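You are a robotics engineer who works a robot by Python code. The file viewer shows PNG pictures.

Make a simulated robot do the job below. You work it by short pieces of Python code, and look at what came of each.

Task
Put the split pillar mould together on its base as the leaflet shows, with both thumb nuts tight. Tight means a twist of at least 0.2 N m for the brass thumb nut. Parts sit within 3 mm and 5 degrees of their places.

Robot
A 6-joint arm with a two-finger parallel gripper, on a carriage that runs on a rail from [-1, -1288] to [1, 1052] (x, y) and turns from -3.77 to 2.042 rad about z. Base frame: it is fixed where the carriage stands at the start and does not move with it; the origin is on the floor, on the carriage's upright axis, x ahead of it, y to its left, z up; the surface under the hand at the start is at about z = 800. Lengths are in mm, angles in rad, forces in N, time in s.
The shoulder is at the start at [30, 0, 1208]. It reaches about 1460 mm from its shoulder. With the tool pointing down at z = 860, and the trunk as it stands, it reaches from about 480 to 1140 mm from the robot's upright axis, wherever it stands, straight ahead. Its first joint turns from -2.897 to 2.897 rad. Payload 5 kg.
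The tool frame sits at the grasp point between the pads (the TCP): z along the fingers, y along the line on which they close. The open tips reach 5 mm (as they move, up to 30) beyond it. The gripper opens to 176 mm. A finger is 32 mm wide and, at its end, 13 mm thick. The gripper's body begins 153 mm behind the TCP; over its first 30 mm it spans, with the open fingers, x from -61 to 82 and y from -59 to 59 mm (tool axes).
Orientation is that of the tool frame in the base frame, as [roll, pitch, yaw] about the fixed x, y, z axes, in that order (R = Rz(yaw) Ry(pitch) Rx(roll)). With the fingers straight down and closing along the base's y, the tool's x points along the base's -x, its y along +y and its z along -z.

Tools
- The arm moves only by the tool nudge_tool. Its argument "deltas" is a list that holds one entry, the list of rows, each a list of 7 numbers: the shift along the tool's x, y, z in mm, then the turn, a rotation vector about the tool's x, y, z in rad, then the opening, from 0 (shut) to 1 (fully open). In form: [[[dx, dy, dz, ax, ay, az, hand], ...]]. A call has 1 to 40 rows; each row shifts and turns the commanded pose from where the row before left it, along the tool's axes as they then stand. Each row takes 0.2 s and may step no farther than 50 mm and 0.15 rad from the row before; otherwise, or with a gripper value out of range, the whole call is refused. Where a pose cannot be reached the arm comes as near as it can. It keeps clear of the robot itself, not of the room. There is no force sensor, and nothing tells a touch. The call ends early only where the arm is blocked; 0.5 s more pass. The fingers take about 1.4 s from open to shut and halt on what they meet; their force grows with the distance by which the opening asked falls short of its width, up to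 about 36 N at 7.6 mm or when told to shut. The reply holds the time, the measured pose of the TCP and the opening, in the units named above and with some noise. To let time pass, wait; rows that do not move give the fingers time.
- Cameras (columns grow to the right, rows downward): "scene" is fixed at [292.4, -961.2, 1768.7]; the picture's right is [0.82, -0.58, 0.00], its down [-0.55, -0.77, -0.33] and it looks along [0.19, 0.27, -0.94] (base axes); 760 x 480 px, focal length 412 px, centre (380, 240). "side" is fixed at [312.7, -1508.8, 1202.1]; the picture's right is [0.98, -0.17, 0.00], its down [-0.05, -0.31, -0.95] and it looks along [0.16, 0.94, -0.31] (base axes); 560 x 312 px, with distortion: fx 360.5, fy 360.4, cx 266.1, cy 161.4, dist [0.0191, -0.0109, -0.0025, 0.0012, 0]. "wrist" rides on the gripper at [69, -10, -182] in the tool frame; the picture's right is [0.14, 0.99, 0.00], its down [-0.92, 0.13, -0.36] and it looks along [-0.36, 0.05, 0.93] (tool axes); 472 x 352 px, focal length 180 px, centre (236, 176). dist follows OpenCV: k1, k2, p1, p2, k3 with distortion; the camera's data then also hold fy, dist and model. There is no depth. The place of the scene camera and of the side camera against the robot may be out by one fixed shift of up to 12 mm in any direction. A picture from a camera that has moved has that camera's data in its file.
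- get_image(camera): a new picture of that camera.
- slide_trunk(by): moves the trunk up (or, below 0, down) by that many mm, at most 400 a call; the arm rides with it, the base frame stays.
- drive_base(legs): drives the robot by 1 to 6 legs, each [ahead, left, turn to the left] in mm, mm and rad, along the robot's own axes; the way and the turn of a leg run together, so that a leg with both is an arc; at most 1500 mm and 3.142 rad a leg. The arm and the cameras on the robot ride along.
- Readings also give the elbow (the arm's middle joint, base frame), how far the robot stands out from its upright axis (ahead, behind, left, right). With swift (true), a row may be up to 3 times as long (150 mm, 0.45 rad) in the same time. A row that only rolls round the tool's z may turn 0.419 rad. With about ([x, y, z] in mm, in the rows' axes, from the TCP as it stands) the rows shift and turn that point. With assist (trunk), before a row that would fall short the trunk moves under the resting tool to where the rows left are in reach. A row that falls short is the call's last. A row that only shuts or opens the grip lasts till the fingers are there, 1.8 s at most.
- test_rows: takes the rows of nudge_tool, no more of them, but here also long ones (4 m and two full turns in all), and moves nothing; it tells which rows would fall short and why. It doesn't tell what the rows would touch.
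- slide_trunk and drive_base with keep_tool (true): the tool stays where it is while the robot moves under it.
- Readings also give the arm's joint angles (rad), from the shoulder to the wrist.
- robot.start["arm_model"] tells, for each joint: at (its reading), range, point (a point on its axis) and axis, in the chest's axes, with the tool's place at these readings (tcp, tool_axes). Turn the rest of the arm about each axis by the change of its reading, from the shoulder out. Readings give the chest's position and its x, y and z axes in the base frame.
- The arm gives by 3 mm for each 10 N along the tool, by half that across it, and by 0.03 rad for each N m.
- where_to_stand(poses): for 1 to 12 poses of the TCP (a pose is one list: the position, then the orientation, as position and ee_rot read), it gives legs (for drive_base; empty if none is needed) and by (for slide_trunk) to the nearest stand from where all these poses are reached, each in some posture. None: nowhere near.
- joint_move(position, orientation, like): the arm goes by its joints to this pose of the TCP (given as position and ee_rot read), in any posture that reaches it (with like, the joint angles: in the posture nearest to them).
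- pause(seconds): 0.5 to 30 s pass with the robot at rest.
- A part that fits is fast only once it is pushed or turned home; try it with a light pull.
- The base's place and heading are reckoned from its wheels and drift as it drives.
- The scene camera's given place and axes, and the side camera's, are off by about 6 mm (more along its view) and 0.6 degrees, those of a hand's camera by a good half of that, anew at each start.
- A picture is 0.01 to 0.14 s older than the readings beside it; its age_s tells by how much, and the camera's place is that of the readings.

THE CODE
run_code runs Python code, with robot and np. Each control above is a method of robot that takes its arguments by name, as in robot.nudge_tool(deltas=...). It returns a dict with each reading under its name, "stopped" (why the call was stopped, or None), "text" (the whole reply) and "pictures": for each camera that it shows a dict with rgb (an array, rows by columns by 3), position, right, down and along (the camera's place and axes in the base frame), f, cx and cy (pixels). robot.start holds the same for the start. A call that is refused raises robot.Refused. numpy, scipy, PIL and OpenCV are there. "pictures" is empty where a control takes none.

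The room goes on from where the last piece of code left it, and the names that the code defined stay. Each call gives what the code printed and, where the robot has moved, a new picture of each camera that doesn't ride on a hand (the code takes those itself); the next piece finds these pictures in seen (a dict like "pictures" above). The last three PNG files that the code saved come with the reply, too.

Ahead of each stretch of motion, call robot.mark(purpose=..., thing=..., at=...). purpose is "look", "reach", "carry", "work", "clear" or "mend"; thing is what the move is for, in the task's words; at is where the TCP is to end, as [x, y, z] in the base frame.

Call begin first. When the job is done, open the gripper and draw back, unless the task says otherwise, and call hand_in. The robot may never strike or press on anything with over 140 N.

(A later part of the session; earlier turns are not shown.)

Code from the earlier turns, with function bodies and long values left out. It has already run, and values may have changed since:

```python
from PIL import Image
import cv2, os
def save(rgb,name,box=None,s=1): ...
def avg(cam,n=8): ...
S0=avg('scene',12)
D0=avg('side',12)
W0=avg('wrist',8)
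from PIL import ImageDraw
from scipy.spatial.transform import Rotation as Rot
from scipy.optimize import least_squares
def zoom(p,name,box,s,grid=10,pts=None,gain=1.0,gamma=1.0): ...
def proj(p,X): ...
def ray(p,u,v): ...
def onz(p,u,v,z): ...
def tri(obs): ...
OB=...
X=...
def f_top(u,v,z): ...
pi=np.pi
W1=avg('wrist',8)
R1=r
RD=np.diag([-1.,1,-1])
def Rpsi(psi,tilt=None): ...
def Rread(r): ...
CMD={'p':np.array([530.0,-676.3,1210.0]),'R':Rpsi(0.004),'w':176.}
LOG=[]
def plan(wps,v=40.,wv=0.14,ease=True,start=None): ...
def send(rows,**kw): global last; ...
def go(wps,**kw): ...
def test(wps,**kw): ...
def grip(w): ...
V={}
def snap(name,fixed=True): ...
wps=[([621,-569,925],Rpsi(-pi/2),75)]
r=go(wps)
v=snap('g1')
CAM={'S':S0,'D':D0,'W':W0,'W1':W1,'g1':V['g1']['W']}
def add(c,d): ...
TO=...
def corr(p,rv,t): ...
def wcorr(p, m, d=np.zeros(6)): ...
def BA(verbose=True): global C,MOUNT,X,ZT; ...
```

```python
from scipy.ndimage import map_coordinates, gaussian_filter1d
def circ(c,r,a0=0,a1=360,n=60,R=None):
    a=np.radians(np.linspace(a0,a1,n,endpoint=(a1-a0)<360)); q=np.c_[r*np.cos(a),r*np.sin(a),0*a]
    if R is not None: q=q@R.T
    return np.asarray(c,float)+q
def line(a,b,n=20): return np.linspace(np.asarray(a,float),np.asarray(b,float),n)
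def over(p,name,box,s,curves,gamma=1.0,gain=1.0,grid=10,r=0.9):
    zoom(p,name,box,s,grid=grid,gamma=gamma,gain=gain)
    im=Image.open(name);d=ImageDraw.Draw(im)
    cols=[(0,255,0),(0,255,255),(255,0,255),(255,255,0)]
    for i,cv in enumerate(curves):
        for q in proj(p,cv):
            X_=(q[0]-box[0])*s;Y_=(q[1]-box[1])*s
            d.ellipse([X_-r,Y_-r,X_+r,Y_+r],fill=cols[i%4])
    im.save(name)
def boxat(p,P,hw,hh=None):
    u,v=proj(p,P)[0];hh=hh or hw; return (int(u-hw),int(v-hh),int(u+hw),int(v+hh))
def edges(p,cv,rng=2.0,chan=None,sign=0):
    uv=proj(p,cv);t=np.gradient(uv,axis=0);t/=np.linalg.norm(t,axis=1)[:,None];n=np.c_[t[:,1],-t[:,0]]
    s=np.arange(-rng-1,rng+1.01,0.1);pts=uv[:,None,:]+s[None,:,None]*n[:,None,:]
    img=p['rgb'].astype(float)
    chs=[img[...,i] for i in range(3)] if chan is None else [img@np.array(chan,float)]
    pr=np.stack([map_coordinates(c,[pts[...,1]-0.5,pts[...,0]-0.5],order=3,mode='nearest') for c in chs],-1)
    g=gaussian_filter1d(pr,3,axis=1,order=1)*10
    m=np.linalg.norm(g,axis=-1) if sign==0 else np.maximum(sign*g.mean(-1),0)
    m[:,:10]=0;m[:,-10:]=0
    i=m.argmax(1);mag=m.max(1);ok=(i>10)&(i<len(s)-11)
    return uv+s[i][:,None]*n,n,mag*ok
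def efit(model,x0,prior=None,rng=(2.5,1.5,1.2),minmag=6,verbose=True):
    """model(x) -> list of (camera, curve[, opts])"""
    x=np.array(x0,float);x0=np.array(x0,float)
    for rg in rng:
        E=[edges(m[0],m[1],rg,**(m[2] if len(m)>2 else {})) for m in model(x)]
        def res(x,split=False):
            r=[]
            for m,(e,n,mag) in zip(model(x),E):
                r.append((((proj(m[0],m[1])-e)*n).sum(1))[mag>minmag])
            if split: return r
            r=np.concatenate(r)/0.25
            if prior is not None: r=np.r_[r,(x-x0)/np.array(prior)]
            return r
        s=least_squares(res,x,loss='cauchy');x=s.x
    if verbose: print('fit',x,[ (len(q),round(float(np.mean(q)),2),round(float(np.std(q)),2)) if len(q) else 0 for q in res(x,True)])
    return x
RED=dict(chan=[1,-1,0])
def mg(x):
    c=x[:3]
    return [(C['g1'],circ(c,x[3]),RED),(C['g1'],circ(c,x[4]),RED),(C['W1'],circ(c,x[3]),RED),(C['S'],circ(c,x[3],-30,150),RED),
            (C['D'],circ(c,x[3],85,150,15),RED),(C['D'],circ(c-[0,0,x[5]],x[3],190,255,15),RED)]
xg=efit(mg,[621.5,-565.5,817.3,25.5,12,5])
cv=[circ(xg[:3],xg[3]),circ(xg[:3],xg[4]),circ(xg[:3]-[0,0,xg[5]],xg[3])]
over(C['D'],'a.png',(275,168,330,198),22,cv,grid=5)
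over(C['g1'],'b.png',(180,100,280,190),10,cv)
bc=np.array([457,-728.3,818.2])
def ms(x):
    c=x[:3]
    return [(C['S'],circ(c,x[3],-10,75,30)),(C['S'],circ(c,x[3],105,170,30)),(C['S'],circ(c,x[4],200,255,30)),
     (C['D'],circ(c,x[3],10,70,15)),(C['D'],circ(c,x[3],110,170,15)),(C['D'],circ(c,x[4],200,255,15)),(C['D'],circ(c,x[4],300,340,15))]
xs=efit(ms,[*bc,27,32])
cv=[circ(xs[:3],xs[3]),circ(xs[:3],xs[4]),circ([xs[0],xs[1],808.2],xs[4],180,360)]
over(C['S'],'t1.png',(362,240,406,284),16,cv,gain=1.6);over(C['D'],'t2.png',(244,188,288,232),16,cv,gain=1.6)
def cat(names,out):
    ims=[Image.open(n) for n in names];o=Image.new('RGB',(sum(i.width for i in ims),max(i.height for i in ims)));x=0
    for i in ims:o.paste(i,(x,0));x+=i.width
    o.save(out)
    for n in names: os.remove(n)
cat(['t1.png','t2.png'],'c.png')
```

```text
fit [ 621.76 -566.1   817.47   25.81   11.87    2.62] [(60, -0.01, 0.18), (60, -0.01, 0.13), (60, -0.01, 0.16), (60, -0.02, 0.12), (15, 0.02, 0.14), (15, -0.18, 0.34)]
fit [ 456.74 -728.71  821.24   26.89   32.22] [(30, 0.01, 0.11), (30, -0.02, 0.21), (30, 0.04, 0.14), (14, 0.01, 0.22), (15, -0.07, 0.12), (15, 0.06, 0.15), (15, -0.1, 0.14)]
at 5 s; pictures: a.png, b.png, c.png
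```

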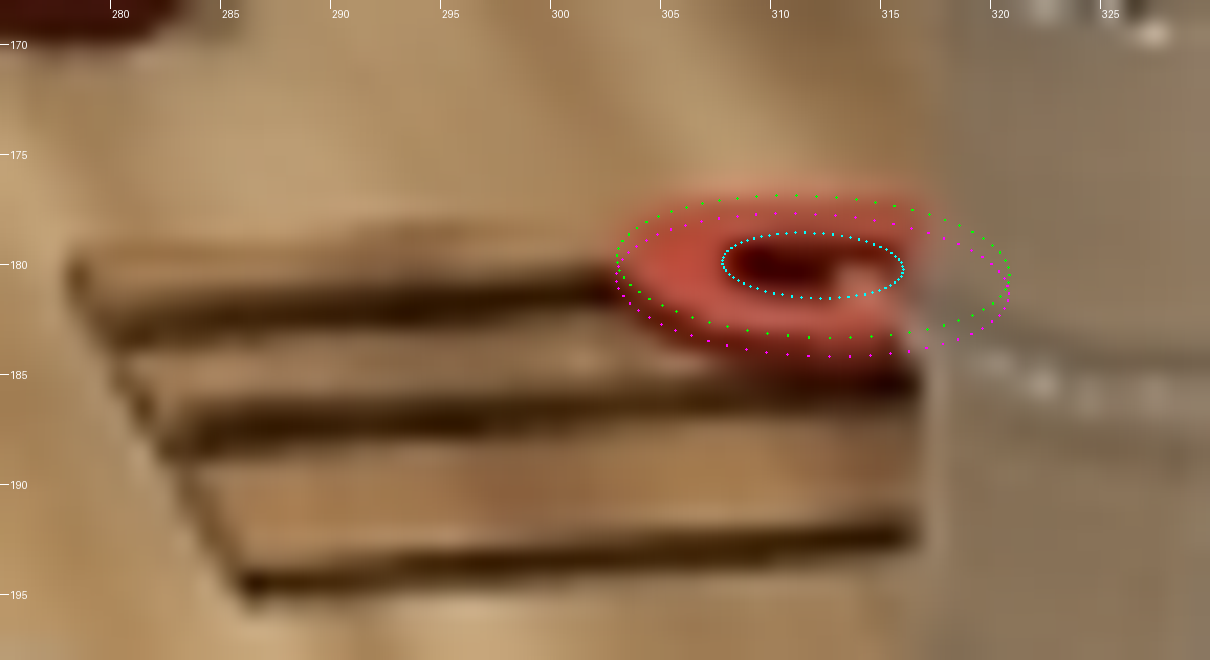

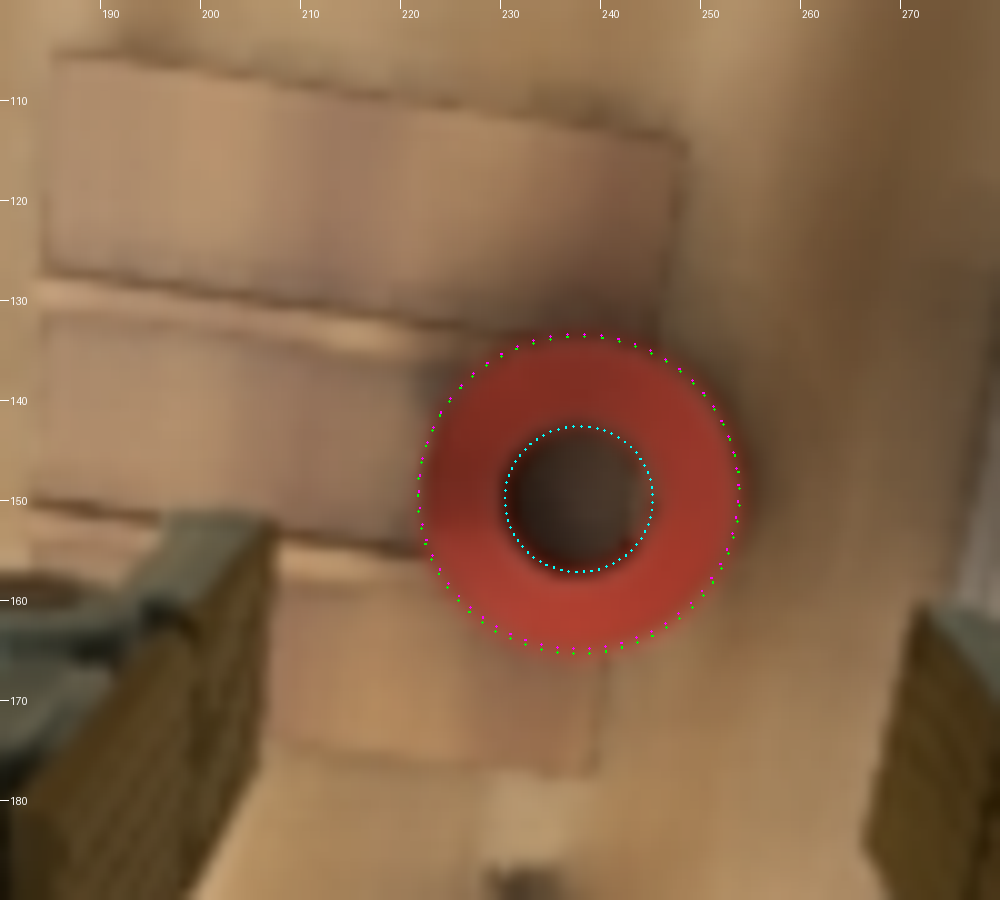

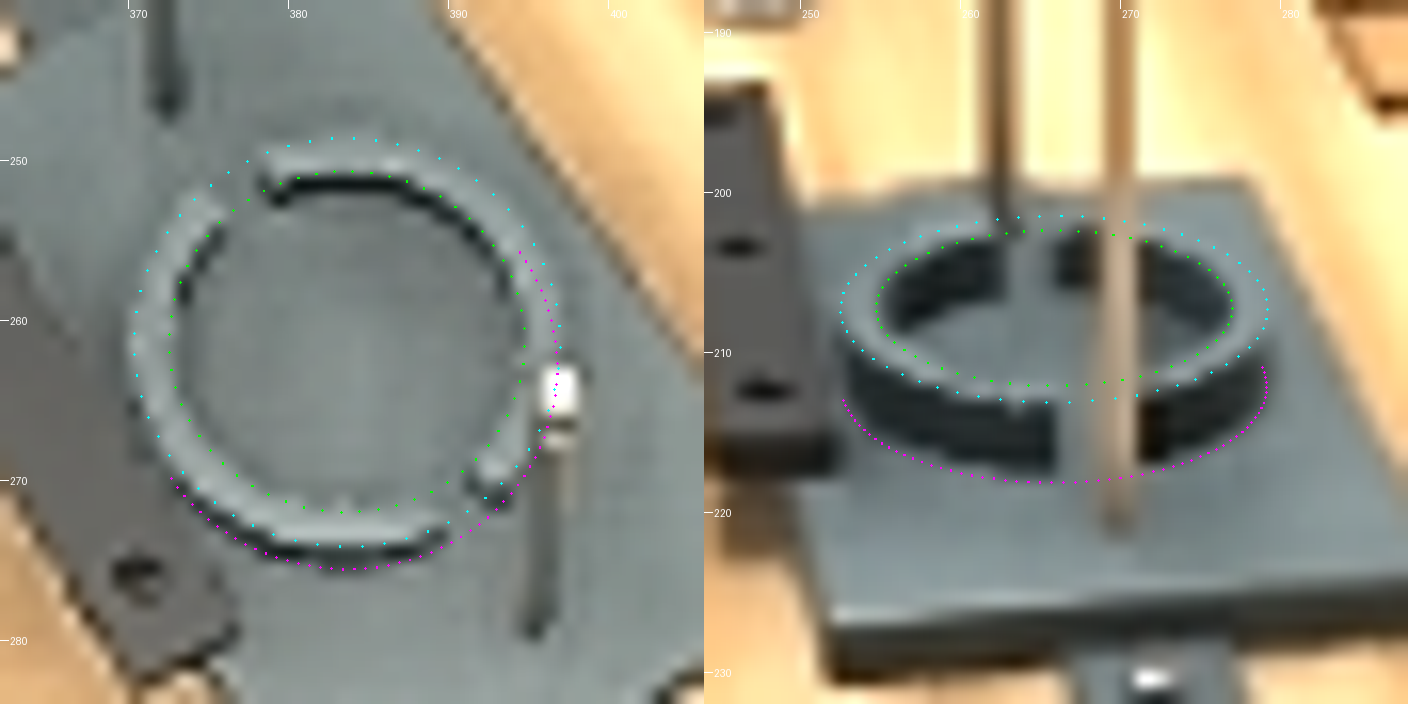

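```python
M0=np.array([68.7,-10.3,-181.8])
def camR(p): return np.c_[p['right'],p['down'],p['along']]
RM0=Rot.from_matrix([CAM[c]['R'].T@camR(CAM[c]) for c in ['W','W1','g1']]).mean().as_matrix()
def tcp_from_cam(p):
    R=Rot.from_matrix(camR(p)@RM0.T).as_matrix(); return p['position']-R@M0,R
for c in ['W','W1','g1']: print(c,tcp_from_cam(CAM[c])[0],CAM[c]['tcp'])
print('rail',tri([(C['g1'],(183.3,131.0)),(C['D'],(279.8,181.6))]))
robot.mark(purpose='reach',thing='red seal ring',at=[621.7,-565.6,844])
r=go([([621.7,-565.3,865],Rpsi(-pi/2),64,35),([621.7,-565.3,844.2],Rpsi(-pi/2),62,12)])
v=snap('g2')
def cams(name):
    v=V[name]; o={'W':wcorr(v['W'],MOUNT)}
    for c in 'SD':
        if c in v: o[c]=dict(C[c]);o[c]['rgb']=v[c]['rgb']
    return o
print(tcp_from_cam(v['W'])[0])
c=cams('g2')
cv=[circ(xg[:3],xg[3]),circ(xg[:3],xg[4]),circ(xg[:3]-[0,0,4],xg[3])]
over(c['D'],'a.png',(285,155,340,195),20,cv,grid=5)
over(c['W'],'b.png',(170,110,300,230),8,cv)
```

```text
W [ 529.23 -440.89 1209.72] [ 529.  -441.1 1210.5]
W1 [ 529.91 -677.03 1209.61] [ 529.9 -676.  1209.6]
g1 [ 621.14 -570.53  924.59] [ 621.2 -570.6  924.1]
rail (array([ 531.26, -548.59,  811.63]), [array([-0.84, -0.34]), array([0.46, 0.13])])
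t 6.4 stopped None pos [622.2, -564.9, 843.4] cmd [ 621.7 -565.3  844.2] err [ 0.5  0.4 -0.8] rot err mrad [ 1.    3.59 -1.79] w 63.0 q7 1.066
[ 622.31 -565.27  843.25]
at 6 s; pictures: scene, side, a.png, b.png
```

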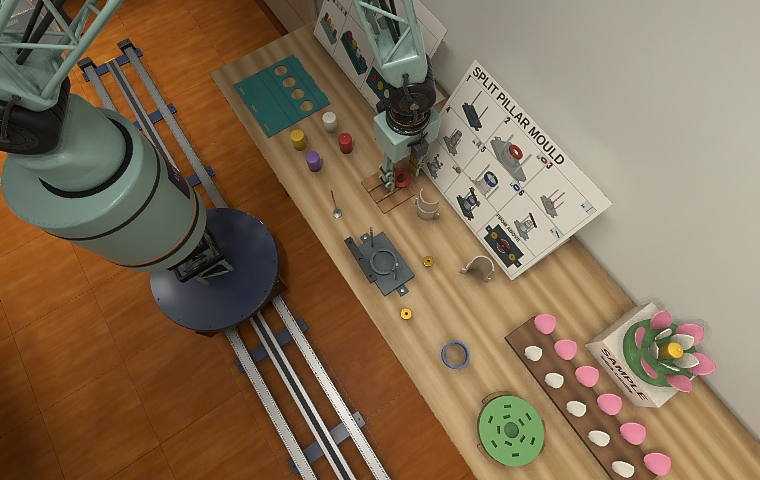

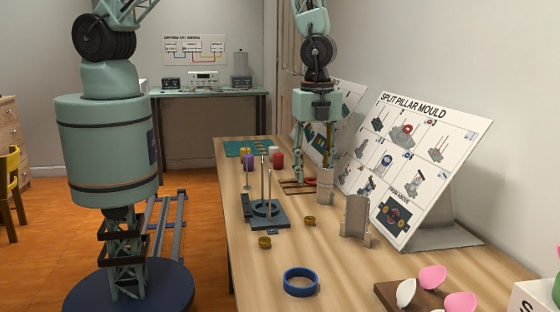

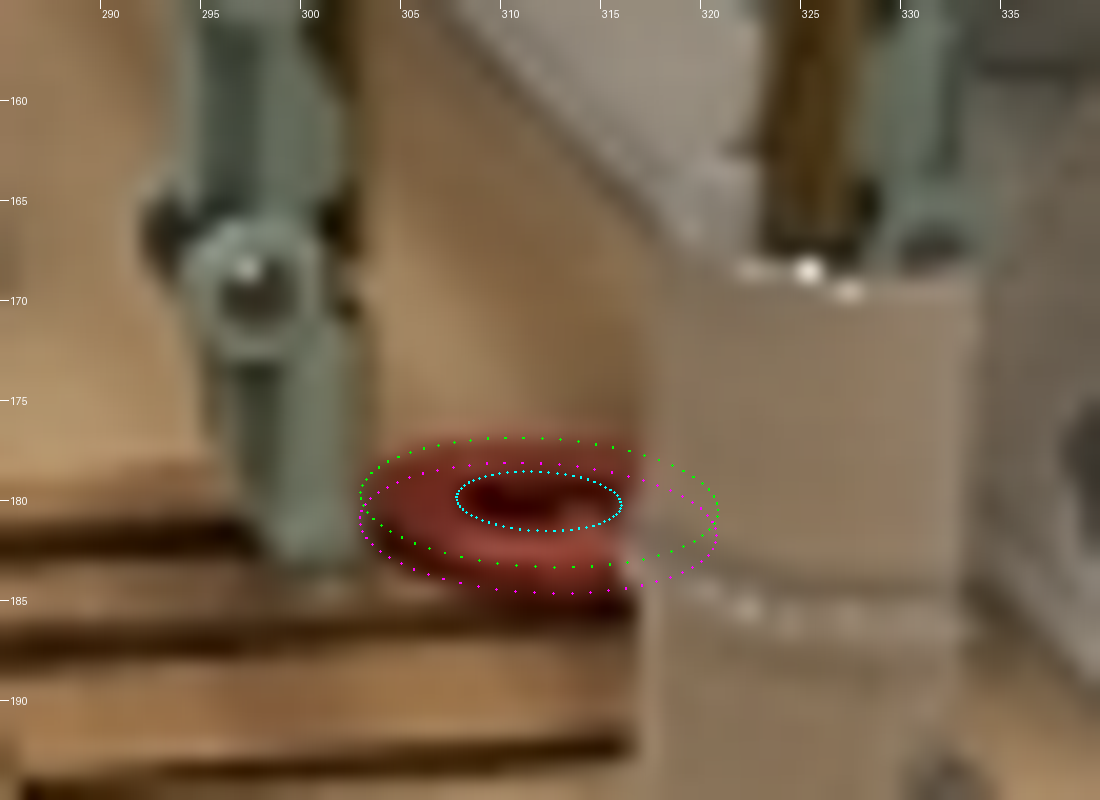

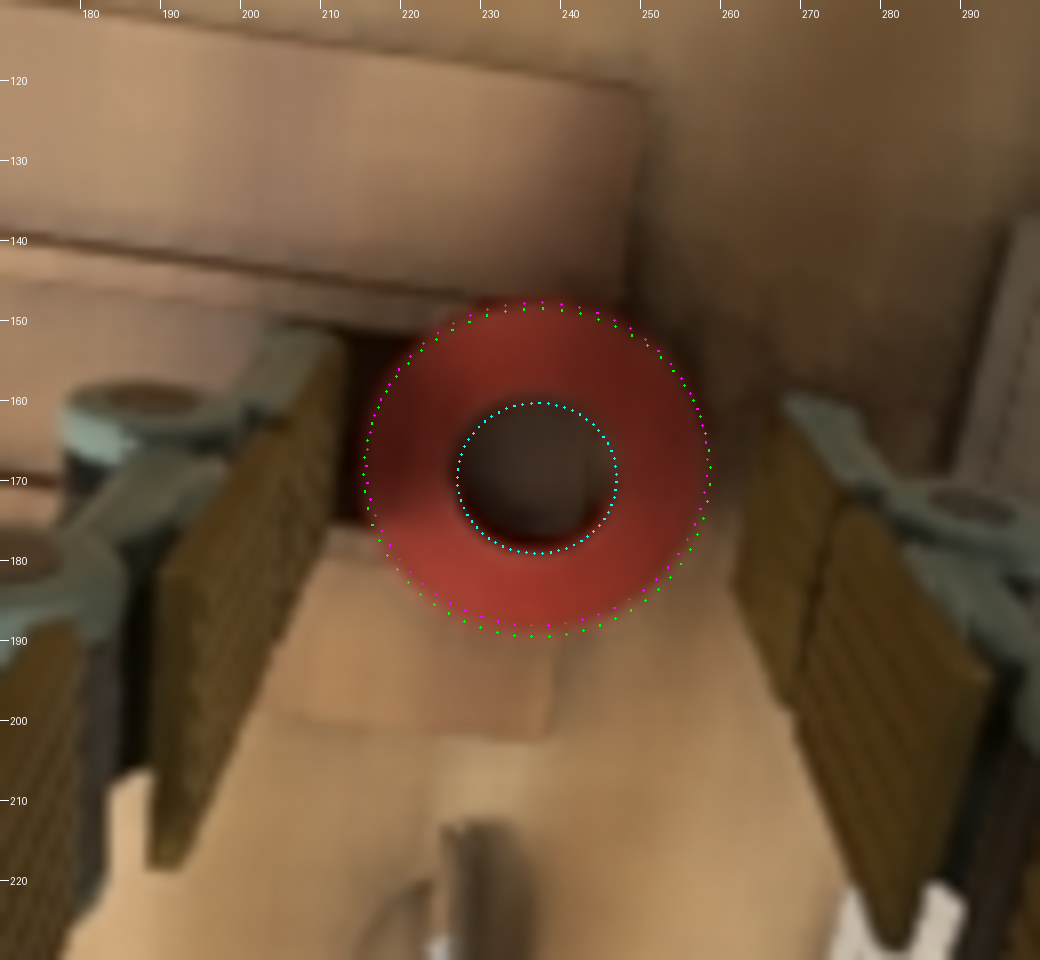

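```python
def ony(p,u,v,y):
    d=ray(p,u,v); return p['position']+d*(y-p['position'][1])/d[1]
def onx(p,u,v,x):
    d=ray(p,u,v); return p['position']+d*(x-p['position'][0])/d[0]
print('tip near corner',ony(c['D'],301,183.7,-565.2-15.5))
print('g1 tip near corner',ony(C['D'],300,157.4,-570.6-15.5))
x2=efit(lambda x:[(c['W'],circ(x[:3],25.8,180,360),RED),(c['W'],circ(x[:3]-[0,0,5],25.8,45,135),RED),(c['W'],circ(x[:3],12,20,160),RED)],xg[:3])
```

```text
tip near corner [ 584.97 -580.7   814.35]
g1 tip near corner [ 578.02 -586.1   895.54]
fit [ 621.25 -565.78  816.29] [(60, 0.06, 0.18), (60, -0.36, 0.29), (60, 0.34, 0.17)]
at 6 s; pictures: none, as the robot has not moved
```

```python
robot.mark(purpose='reach',thing='red seal ring',at=[621.4,-565.4,843])
go([([621.3,-565.5,843.0],Rpsi(-pi/2),56)])
grip(46)
robot.mark(purpose='carry',thing='red seal ring',at=[600,-590,985])
r=go([([621.3,-565.5,860],Rpsi(-pi/2),46,15),([615,-572,940],Rpsi(-pi/2),46,40)])
v=snap('g3');c=cams('g3')
zoom(c['W'],'a.png',(170,110,300,230),8)
zoom(c['D'],'b.png',(280,120,345,195),14)
```

```text
t 7.1 stopped None pos [621.9, -565.2, 843.5] cmd [ 621.3 -565.5  843. ] err [0.6 0.3 0.5] rot err mrad [-5.   2.6 -3.8] w 56.2 q7 1.091
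t 8.2 stopped None pos [620.8, -565.6, 843.6] cmd [ 621.3 -565.5  843. ] err [-0.5 -0.1  0.6] rot err mrad [-1.    2.59  2.2 ] w 52.1 q7 1.077
t 9.7 stopped None pos [613.9, -575.2, 941.3] cmd [ 615. -572.  940.] err [-1.1 -3.2  1.3] rot err mrad [-0.    1.59  4.2 ] w 52.1 q7 1.047
at 10 s; pictures: scene, side, a.png, b.png
```

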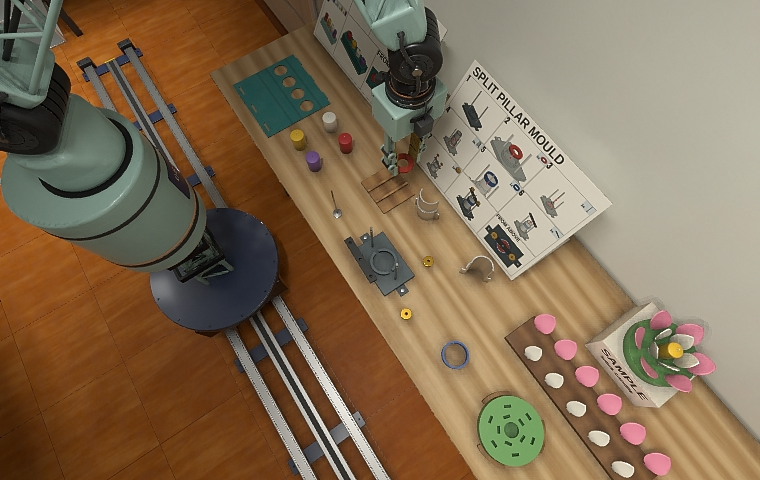

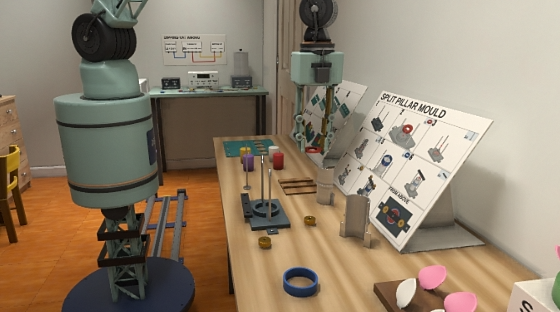

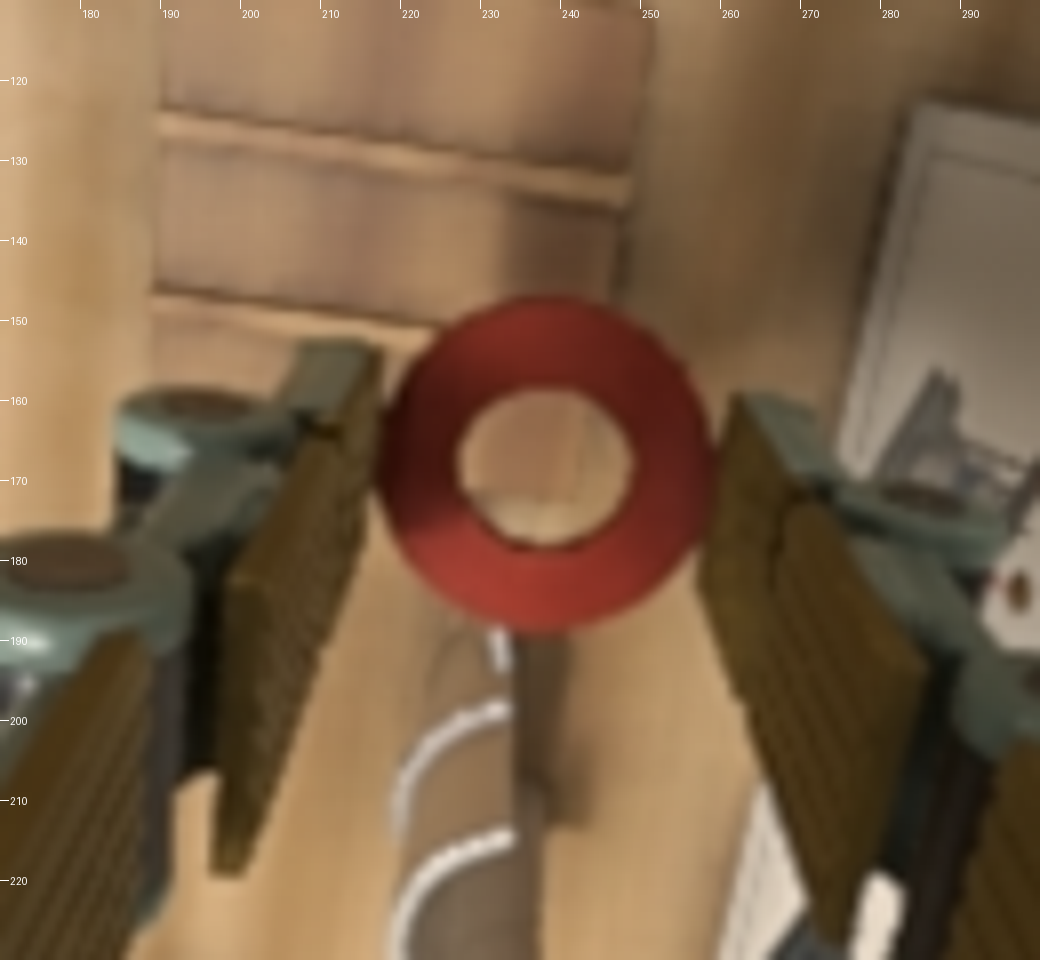

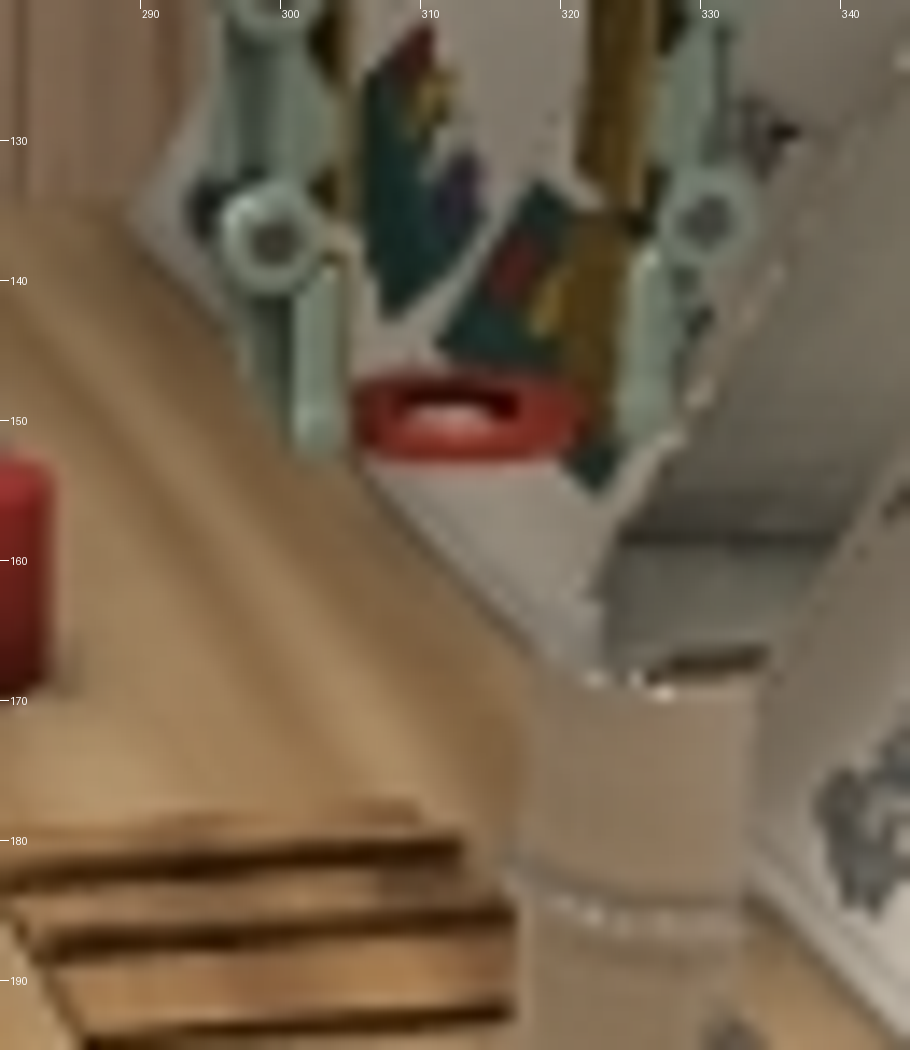

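```python
Rm=Rpsi(-pi/2)
robot.mark(purpose='carry',thing='red seal ring',at=[457,-728.5,905])
r=go([([590,-610,975],Rm,46),([520,-700,985],Rm,46),([470,-726,965],Rm,46),([457,-728.5,905],Rm,46,25)],v=38)
v=snap('g4');c=cams('g4')
print(tcp_from_cam(V['g3']['W'])[0],tcp_from_cam(v['W'])[0])
save(c['W']['rgb'],'a.png',None,3)
cv=[circ(xs[:3],xs[3]),circ(xs[:3],xs[4])]+[circ(X[k],3,n=12) for k in ['rodPt','rodMt','barP','barC','barM','screwP','nutA']]
over(c['W'],'b.png',(160,60,320,260),6,cv,gamma=0.8)
```

```text
t 12.2 stopped None pos [458.5, -729.7, 903.3] cmd [ 457.  -728.5  905. ] err [ 1.5 -1.2 -1.7] rot err mrad [-2.01  2.59  4.2 ] w 52.1 q7 0.719
[ 615.75 -574.8   940.97] [ 458.52 -730.76  903.98]
at 12 s; pictures: scene, side, a.png, b.png
```

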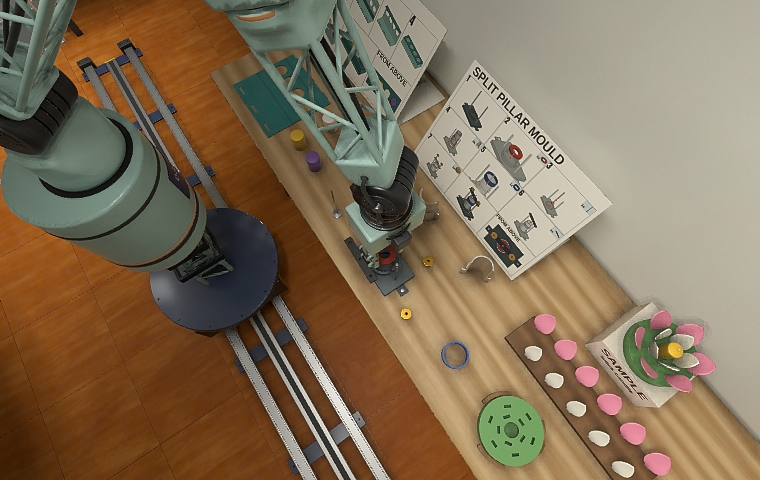

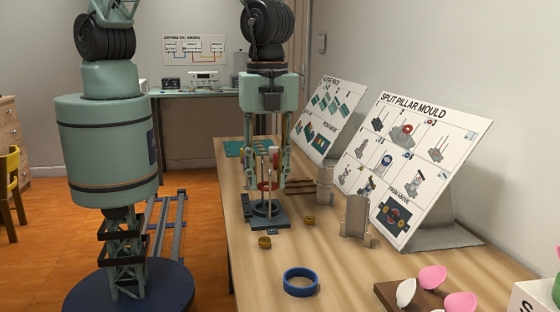

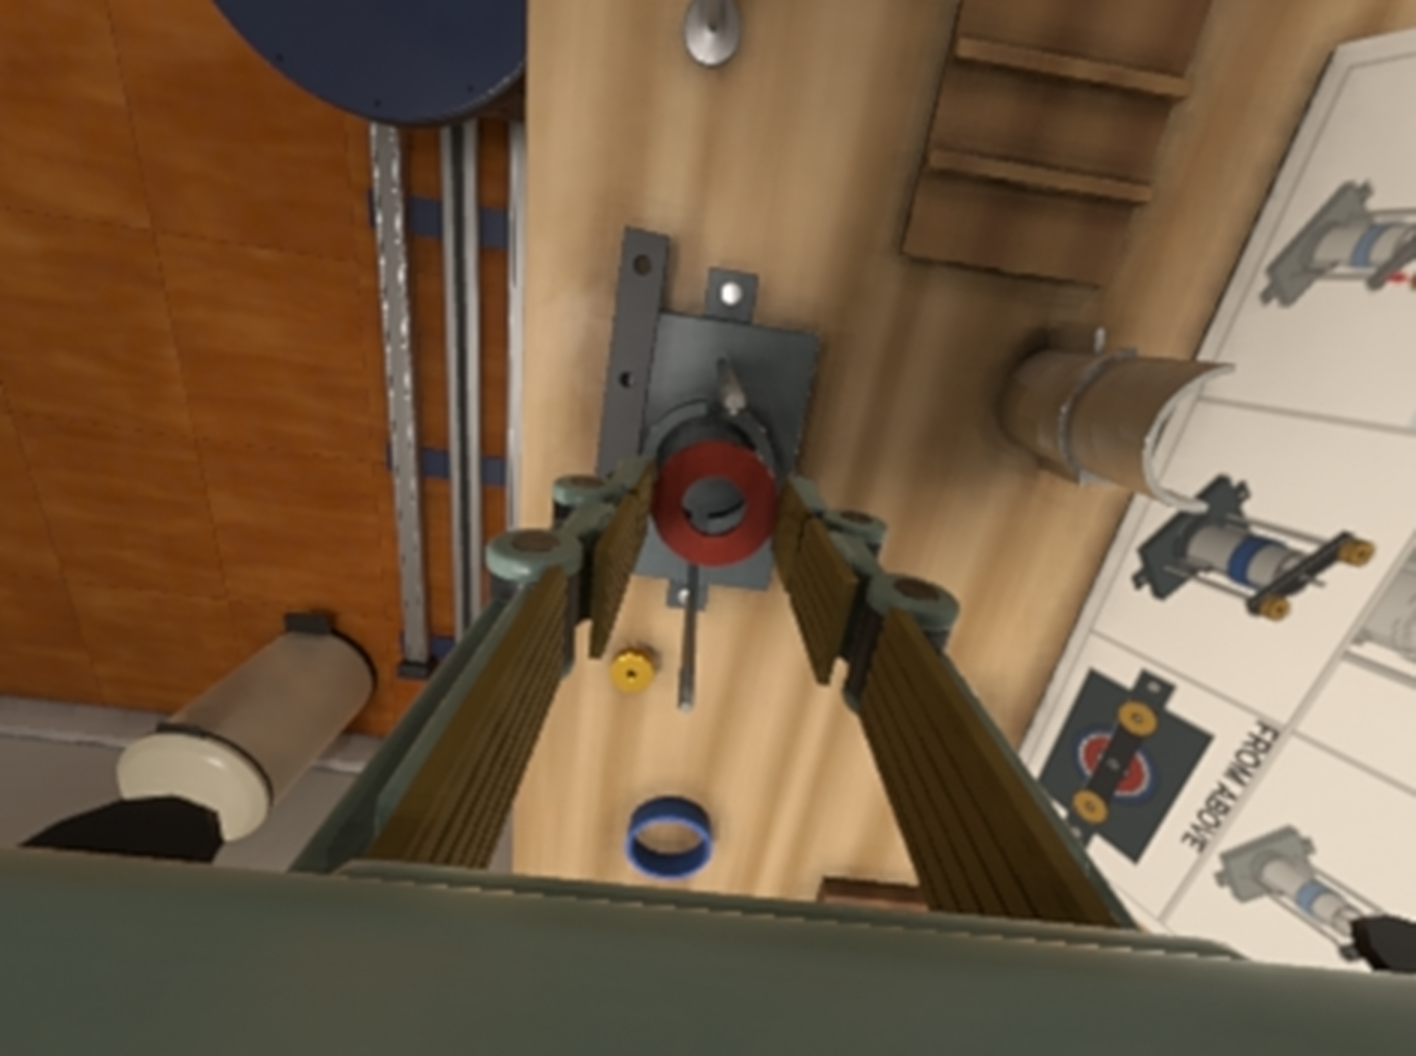

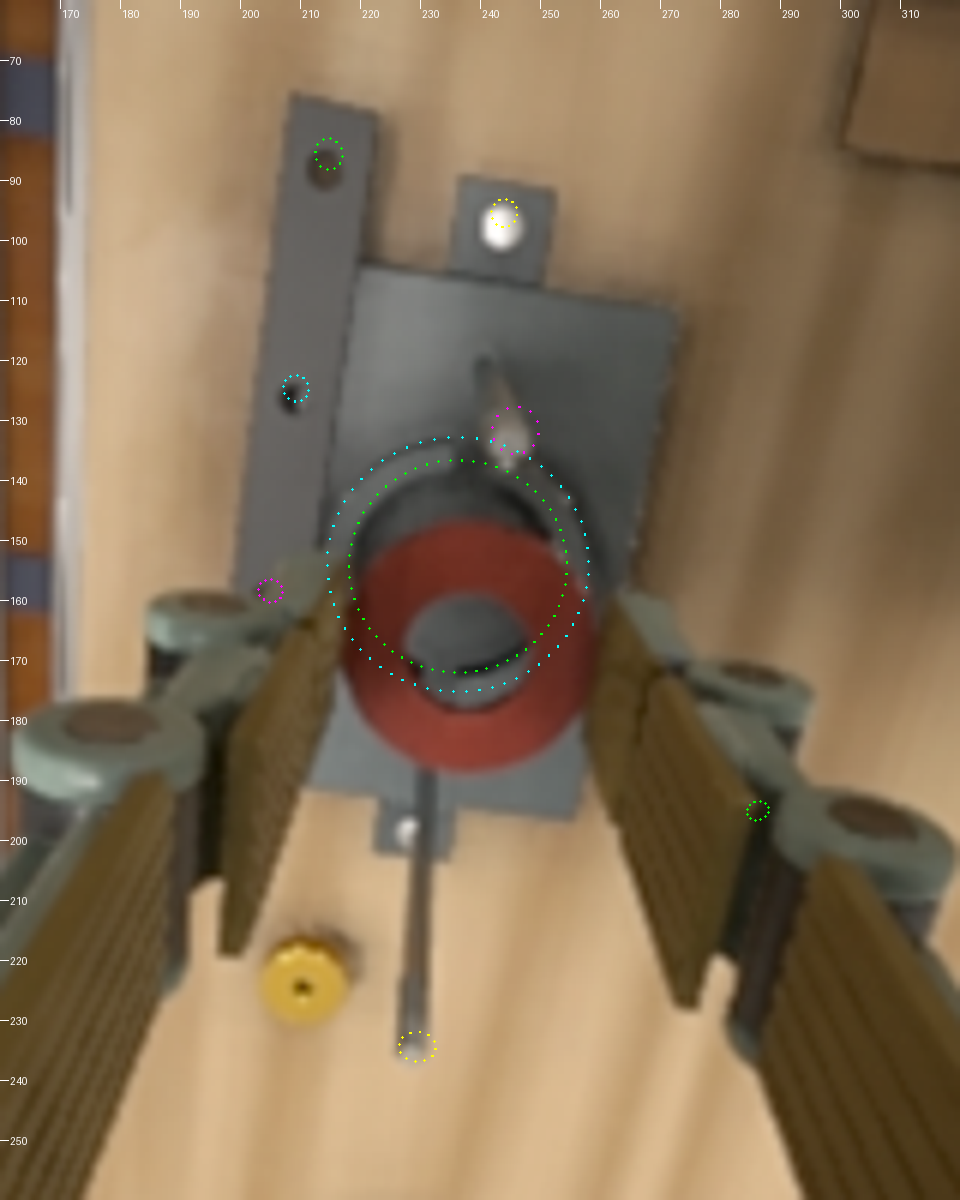

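```python
CAM['g4']=V['g4']['W'];CAM['g3']=V['g3']['W'];CAM['g2']=V['g2']['W']
zoom(CAM['g4'],'a.png',(195,60,300,160),11,gamma=0.8)
zoom(CAM['g3'],'b.png',(30,90,300,270),5,gamma=0.8)
zoom(CAM['g2'],'c.png',(0,70,300,300),4.5,gamma=0.8)
```

```text
at 12 s; pictures: a.png, b.png, c.png
```

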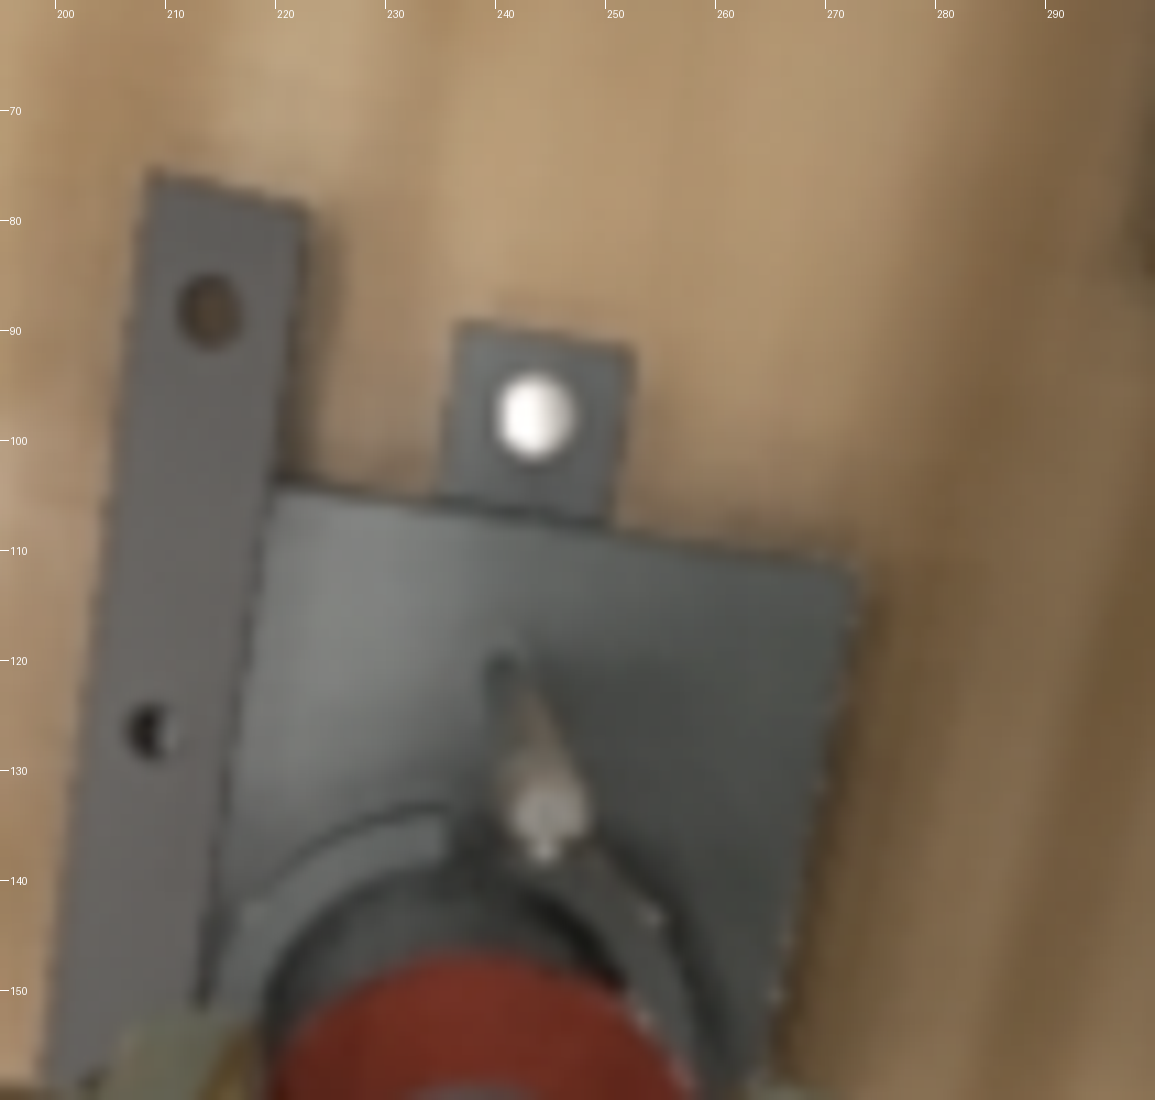

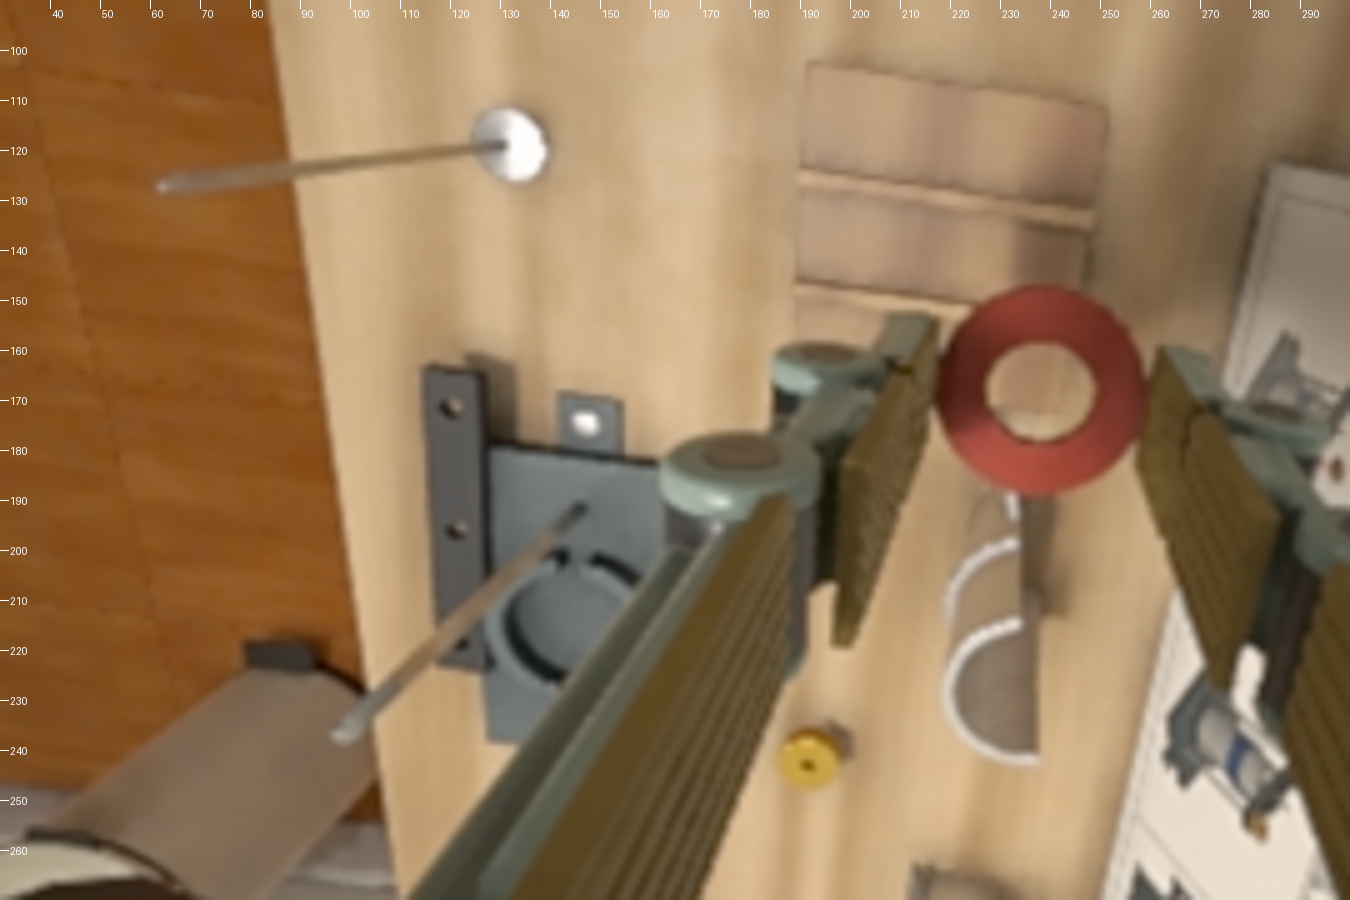

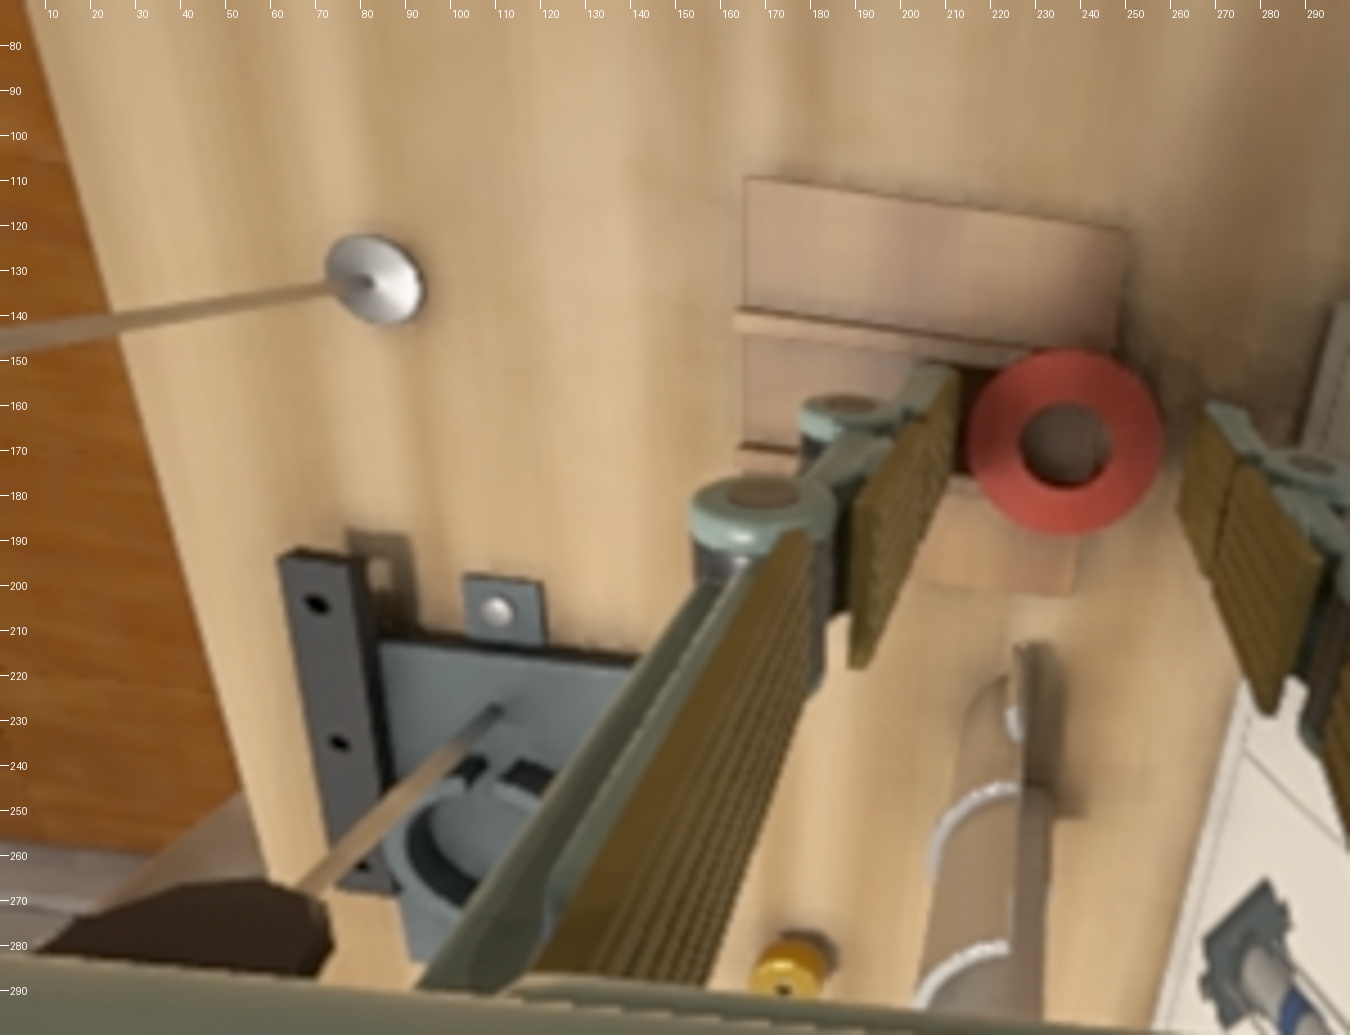

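```python
add('g4',{'barP':(214.1,88.3),'barC':(208.7,126.4),'screwP':(243.7,97.8),'cPP':(273.3,111.8),'cPM':(255.8,196.8),'rodMt':(228.5,235.3),'rodPt':(244.8,134.0),'nutB':(210.3,224.5),'pinF':(237.4,10.0),'rkMM':(301,84.3),'s1a':(410.7,123),'s1b':(401,169),'col':(223,282.3)})
add('g3',{'pinT':(62.7,127.2),'pinF':(131.8,119),'rkMP':(191.2,102),'rkPP':(251.8,111),'barP':(120.5,171.3),'barC':(121.8,195.6),'screwP':(147.2,174.4),'rodPb':(145.8,191.7),'rodPt':(98.6,237),'nutA':(191.6,243),'s1a':(234,214.8),'s1b':(237.6,242),'cMM':(127.2,238.2)})
add('g2',{'pinF':(82.8,132.4),'rkMP':(165.6,109.2),'rkPP':(250.7,121.0),'rkPM':(238.8,202.3),'barP':(70.4,204.2),'barC':(75.3,235.1),'screwP':(110.4,205.6),'rodPb':(110.2,227.8),'nutA':(174.2,290),'gas':(237,168.4),'s1a':(224,280.4)})
def prep(p):
    if 'rtcp' not in p:
        p['rtcp']=p['tcp'];p['rR']=p['R'];p['tcp'],p['R']=tcp_from_cam(p)
        p['d0']=np.r_[Rot.from_matrix(p['rR']@p['R'].T).as_rotvec()*500,(p['rtcp']-p['tcp'])/2]
for c_ in CAM:
    if c_ not in 'SD': prep(CAM[c_])
TO=[(a,b,sx*15.3/16,sy,w,uv) for a,b,sx,sy,w,uv in TO]
TO+=[('g4','g4',15.3,-1,52.1,(217.7,153.6)),('g4','g4',15.3,1,52.1,(261.5,159.3)),('g4','g4',-15.3,1,52.1,(257.0,183.2)),('g3','D',-15.3,-1,52.1,(304.7,153.0)),('g3','D',-15.3,1,52.1,(324,151.9))]
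def BA(verbose=True):
    global C,X,MOUNT,ZT,DV
    wv=[c for c in CAM if c not in 'SD']; names=[k for k in OB if len(OB[k])>=2]
    ws=sorted({t[4] for t in TO})
    X0=[tri([(CAM[c],uv) for c,uv in OB[k].items()])[0] for k in names]
    x0=np.r_[np.zeros(18+6*len(wv)),[25.]*len(ws),np.ravel(X0)]
    def un(x):
        C={'S':corr(S0,x[:3]/1000,x[3:6]),'D':corr(D0,x[6:9]/1000,x[9:12])}
        for i,c in enumerate(wv): C[c]=wcorr(CAM[c],x[12:18],x[18+6*i:24+6*i])
        o=18+6*len(wv)
        return C,dict(zip(ws,x[o:o+len(ws)])),dict(zip(names,x[o+len(ws):].reshape(-1,3)))
    def res(x,show=False):
        C,ZT,X=un(x);r=[]
        for c in CAM:
            ks=[k for k in names if c in OB[k]]
            if not ks: continue
            e=proj(C[c],[X[k] for k in ks])-np.array([OB[k][c] for k in ks]); r+=list(e.ravel()/0.3)
            if show: print(c,'rms',np.sqrt((e**2).mean()).round(2),[(k,q) for k,q in zip(ks,e) if abs(q).max()>0.7])
        for vw,c,sx,sy,w,uv in TO:
            e=proj(C[c],C[vw]['tcp']+C[vw]['R']@[sx,sy*w/2,ZT[w]])[0]-uv; r+=list(e/0.5)
            if show: print(' tip',vw,c,e,end=';')
        r+=list(x[:3]/10)+list(x[3:6]/8)+list(x[6:9]/10)+list(x[9:12]/8)+list(x[12:15]/5)+list(x[15:18]/3)
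        for i,c in enumerate(wv):
            d=x[18+6*i:24+6*i]-CAM[c]['d0']
            r+=list(d[:3]/([1.5,1.5,5] if c=='W' else 1.5))+list(d[3:]/([3,5,0.7] if c=='W' else 0.6))
        if 176 in ZT: r.append((ZT[176]-5)/0.7)
        for a in 'PM': r+=list((X['rod%st'%a]-X['rod%sb'%a])[:2]/0.3)
        zs=[X[k][2] for k in ['cPP','cPM','cMM']]; r+=list((zs-np.mean(zs))/0.2)
        zs=[X[k][2] for k in ['rkMP','rkMM','rkPM','rkPP']]; r+=list((zs-np.mean(zs))/0.2)
        r.append((X['rodPt']-X['rodMt'])[2]/0.3)
        return np.array(r)
    s=least_squares(res,x0,loss='soft_l1',x_scale=1.0)
    C,ZT,X=un(s.x); MOUNT=s.x[12:18]
    if verbose:
        res(s.x,True);print();print('S',s.x[:6],'D',s.x[6:12],'mount',MOUNT)
        for i,c in enumerate(wv): print(c,s.x[18+6*i:24+6*i]-CAM[c]['d0'],'tcp',C[c]['tcp'],'cmd',CAM[c].get('cp'))
        print({k:round(float(q),1) for k,q in ZT.items()})
        for k in names: print(k,X[k],end='; ')
BA()
```

```text
S rms 0.19 []
D rms 0.26 [('gas', array([1.11, 0.33])), ('rkMP', array([-0.84,  0.36]))]
W rms 0.19 []
W1 rms 0.28 [('s1a', array([-0.51, -0.95]))]
g1 rms 0.17 []
g4 rms 0.12 []
g3 rms 0.29 [('barC', array([-0.78,  0.47]))]
g2 rms 0.14 []
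 tip g1 g1 [ 0.71 -0.09]; tip g1 g1 [0.09 0.05]; tip g1 g1 [-0.62  0.05]; tip g1 g1 [-0.39  0.07]; tip W1 W1 [ 0.43 -0.16]; tip W1 W1 [0.06 1.12]; tip W1 W1 [-1.71 -0.15]; tip W1 W1 [0.07 1.35]; tip g1 D [ 0.5  -0.09]; tip g1 D [-0.96 -0.39]; tip g4 g4 [ 0.32 -0.23]; tip g4 g4 [-0.  -0.1]; tip g4 g4 [-0.09 -0.66]; tip g3 D [ 0.22 -0.51]; tip g3 D [-0.95 -0.37];
S [ 7.    2.27 24.46 -1.08 -5.16  7.12] D [-3.97 -0.04 -2.35  4.34  2.09 -0.36] mount [-1.93  1.1   0.53  0.78 -2.38  4.75]
W [-0.23 -0.06 -0.87  0.   -1.55  0.2 ] tcp [ 529.11 -442.55 1210.31] cmd None
W1 [ 0.36 -0.39 -1.14 -0.05  0.01 -0.26] tcp [ 529.86 -676.51 1209.34] cmd None
g1 [-0.8   0.77  0.46 -0.43 -0.09 -0.06] tcp [ 620.74 -570.66  924.29] cmd [ 621. -569.  925.]
g4 [ 1.3  -0.65  0.56  0.2   1.51  1.27] tcp [ 458.71 -728.72  904.91] cmd [ 457.  -728.5  905. ]
g3 [-0.28 -0.16 -0.32  0.24 -0.12 -0.64] tcp [ 615.06 -575.12  940.49] cmd [ 615. -572.  940.]
g2 [ 0.51 -0.1   0.45 -0.03 -0.39  0.02] tcp [ 622.22 -565.48  843.35] cmd [ 621.7 -565.3  844.2]
{52.1: 30.0, 75.2: 28.9, 176: 4.9}
screwP [ 455.12 -646.62  803.33]; screwM [ 454.67 -809.99  802.85]; cPP [ 500.3  -658.92  808.49]; cPM [ 500.13 -797.72  808.52]; cMM [ 411.22 -797.37  808.56]; rodPb [ 455.84 -678.58  810.43]; rodPt [ 455.86 -678.52  937.98]; rodMb [ 455.68 -777.98  808.97]; rodMt [ 455.58 -777.87  937.86]; nutA [ 547.8  -786.87  813.57]; nutB [ 428.81 -861.61  813.01]; barP [ 414.6  -641.3   817.72]; barC [ 411.69 -691.31  817.3 ]; barM [ 409.48 -741.54  817.72]; pinT [ 432.7  -549.69  930.94]; pinF [ 432.22 -549.79  801.29]; gas [ 620.59 -564.81  816.41]; rkMP [ 530.24 -509.88  801.54]; rkMM [ 532.1  -618.25  801.55]; rkPM [ 630.47 -618.31  801.5 ]; rkPP [ 629.43 -509.35  801.55]; col [ 467.76 -999.11  815.33]; s1a [ 619.93 -650.15  897.16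]; s1b [ 632.6  -697.01  897.5 ];
at 12 s; pictures: none, as the robot has not moved
```

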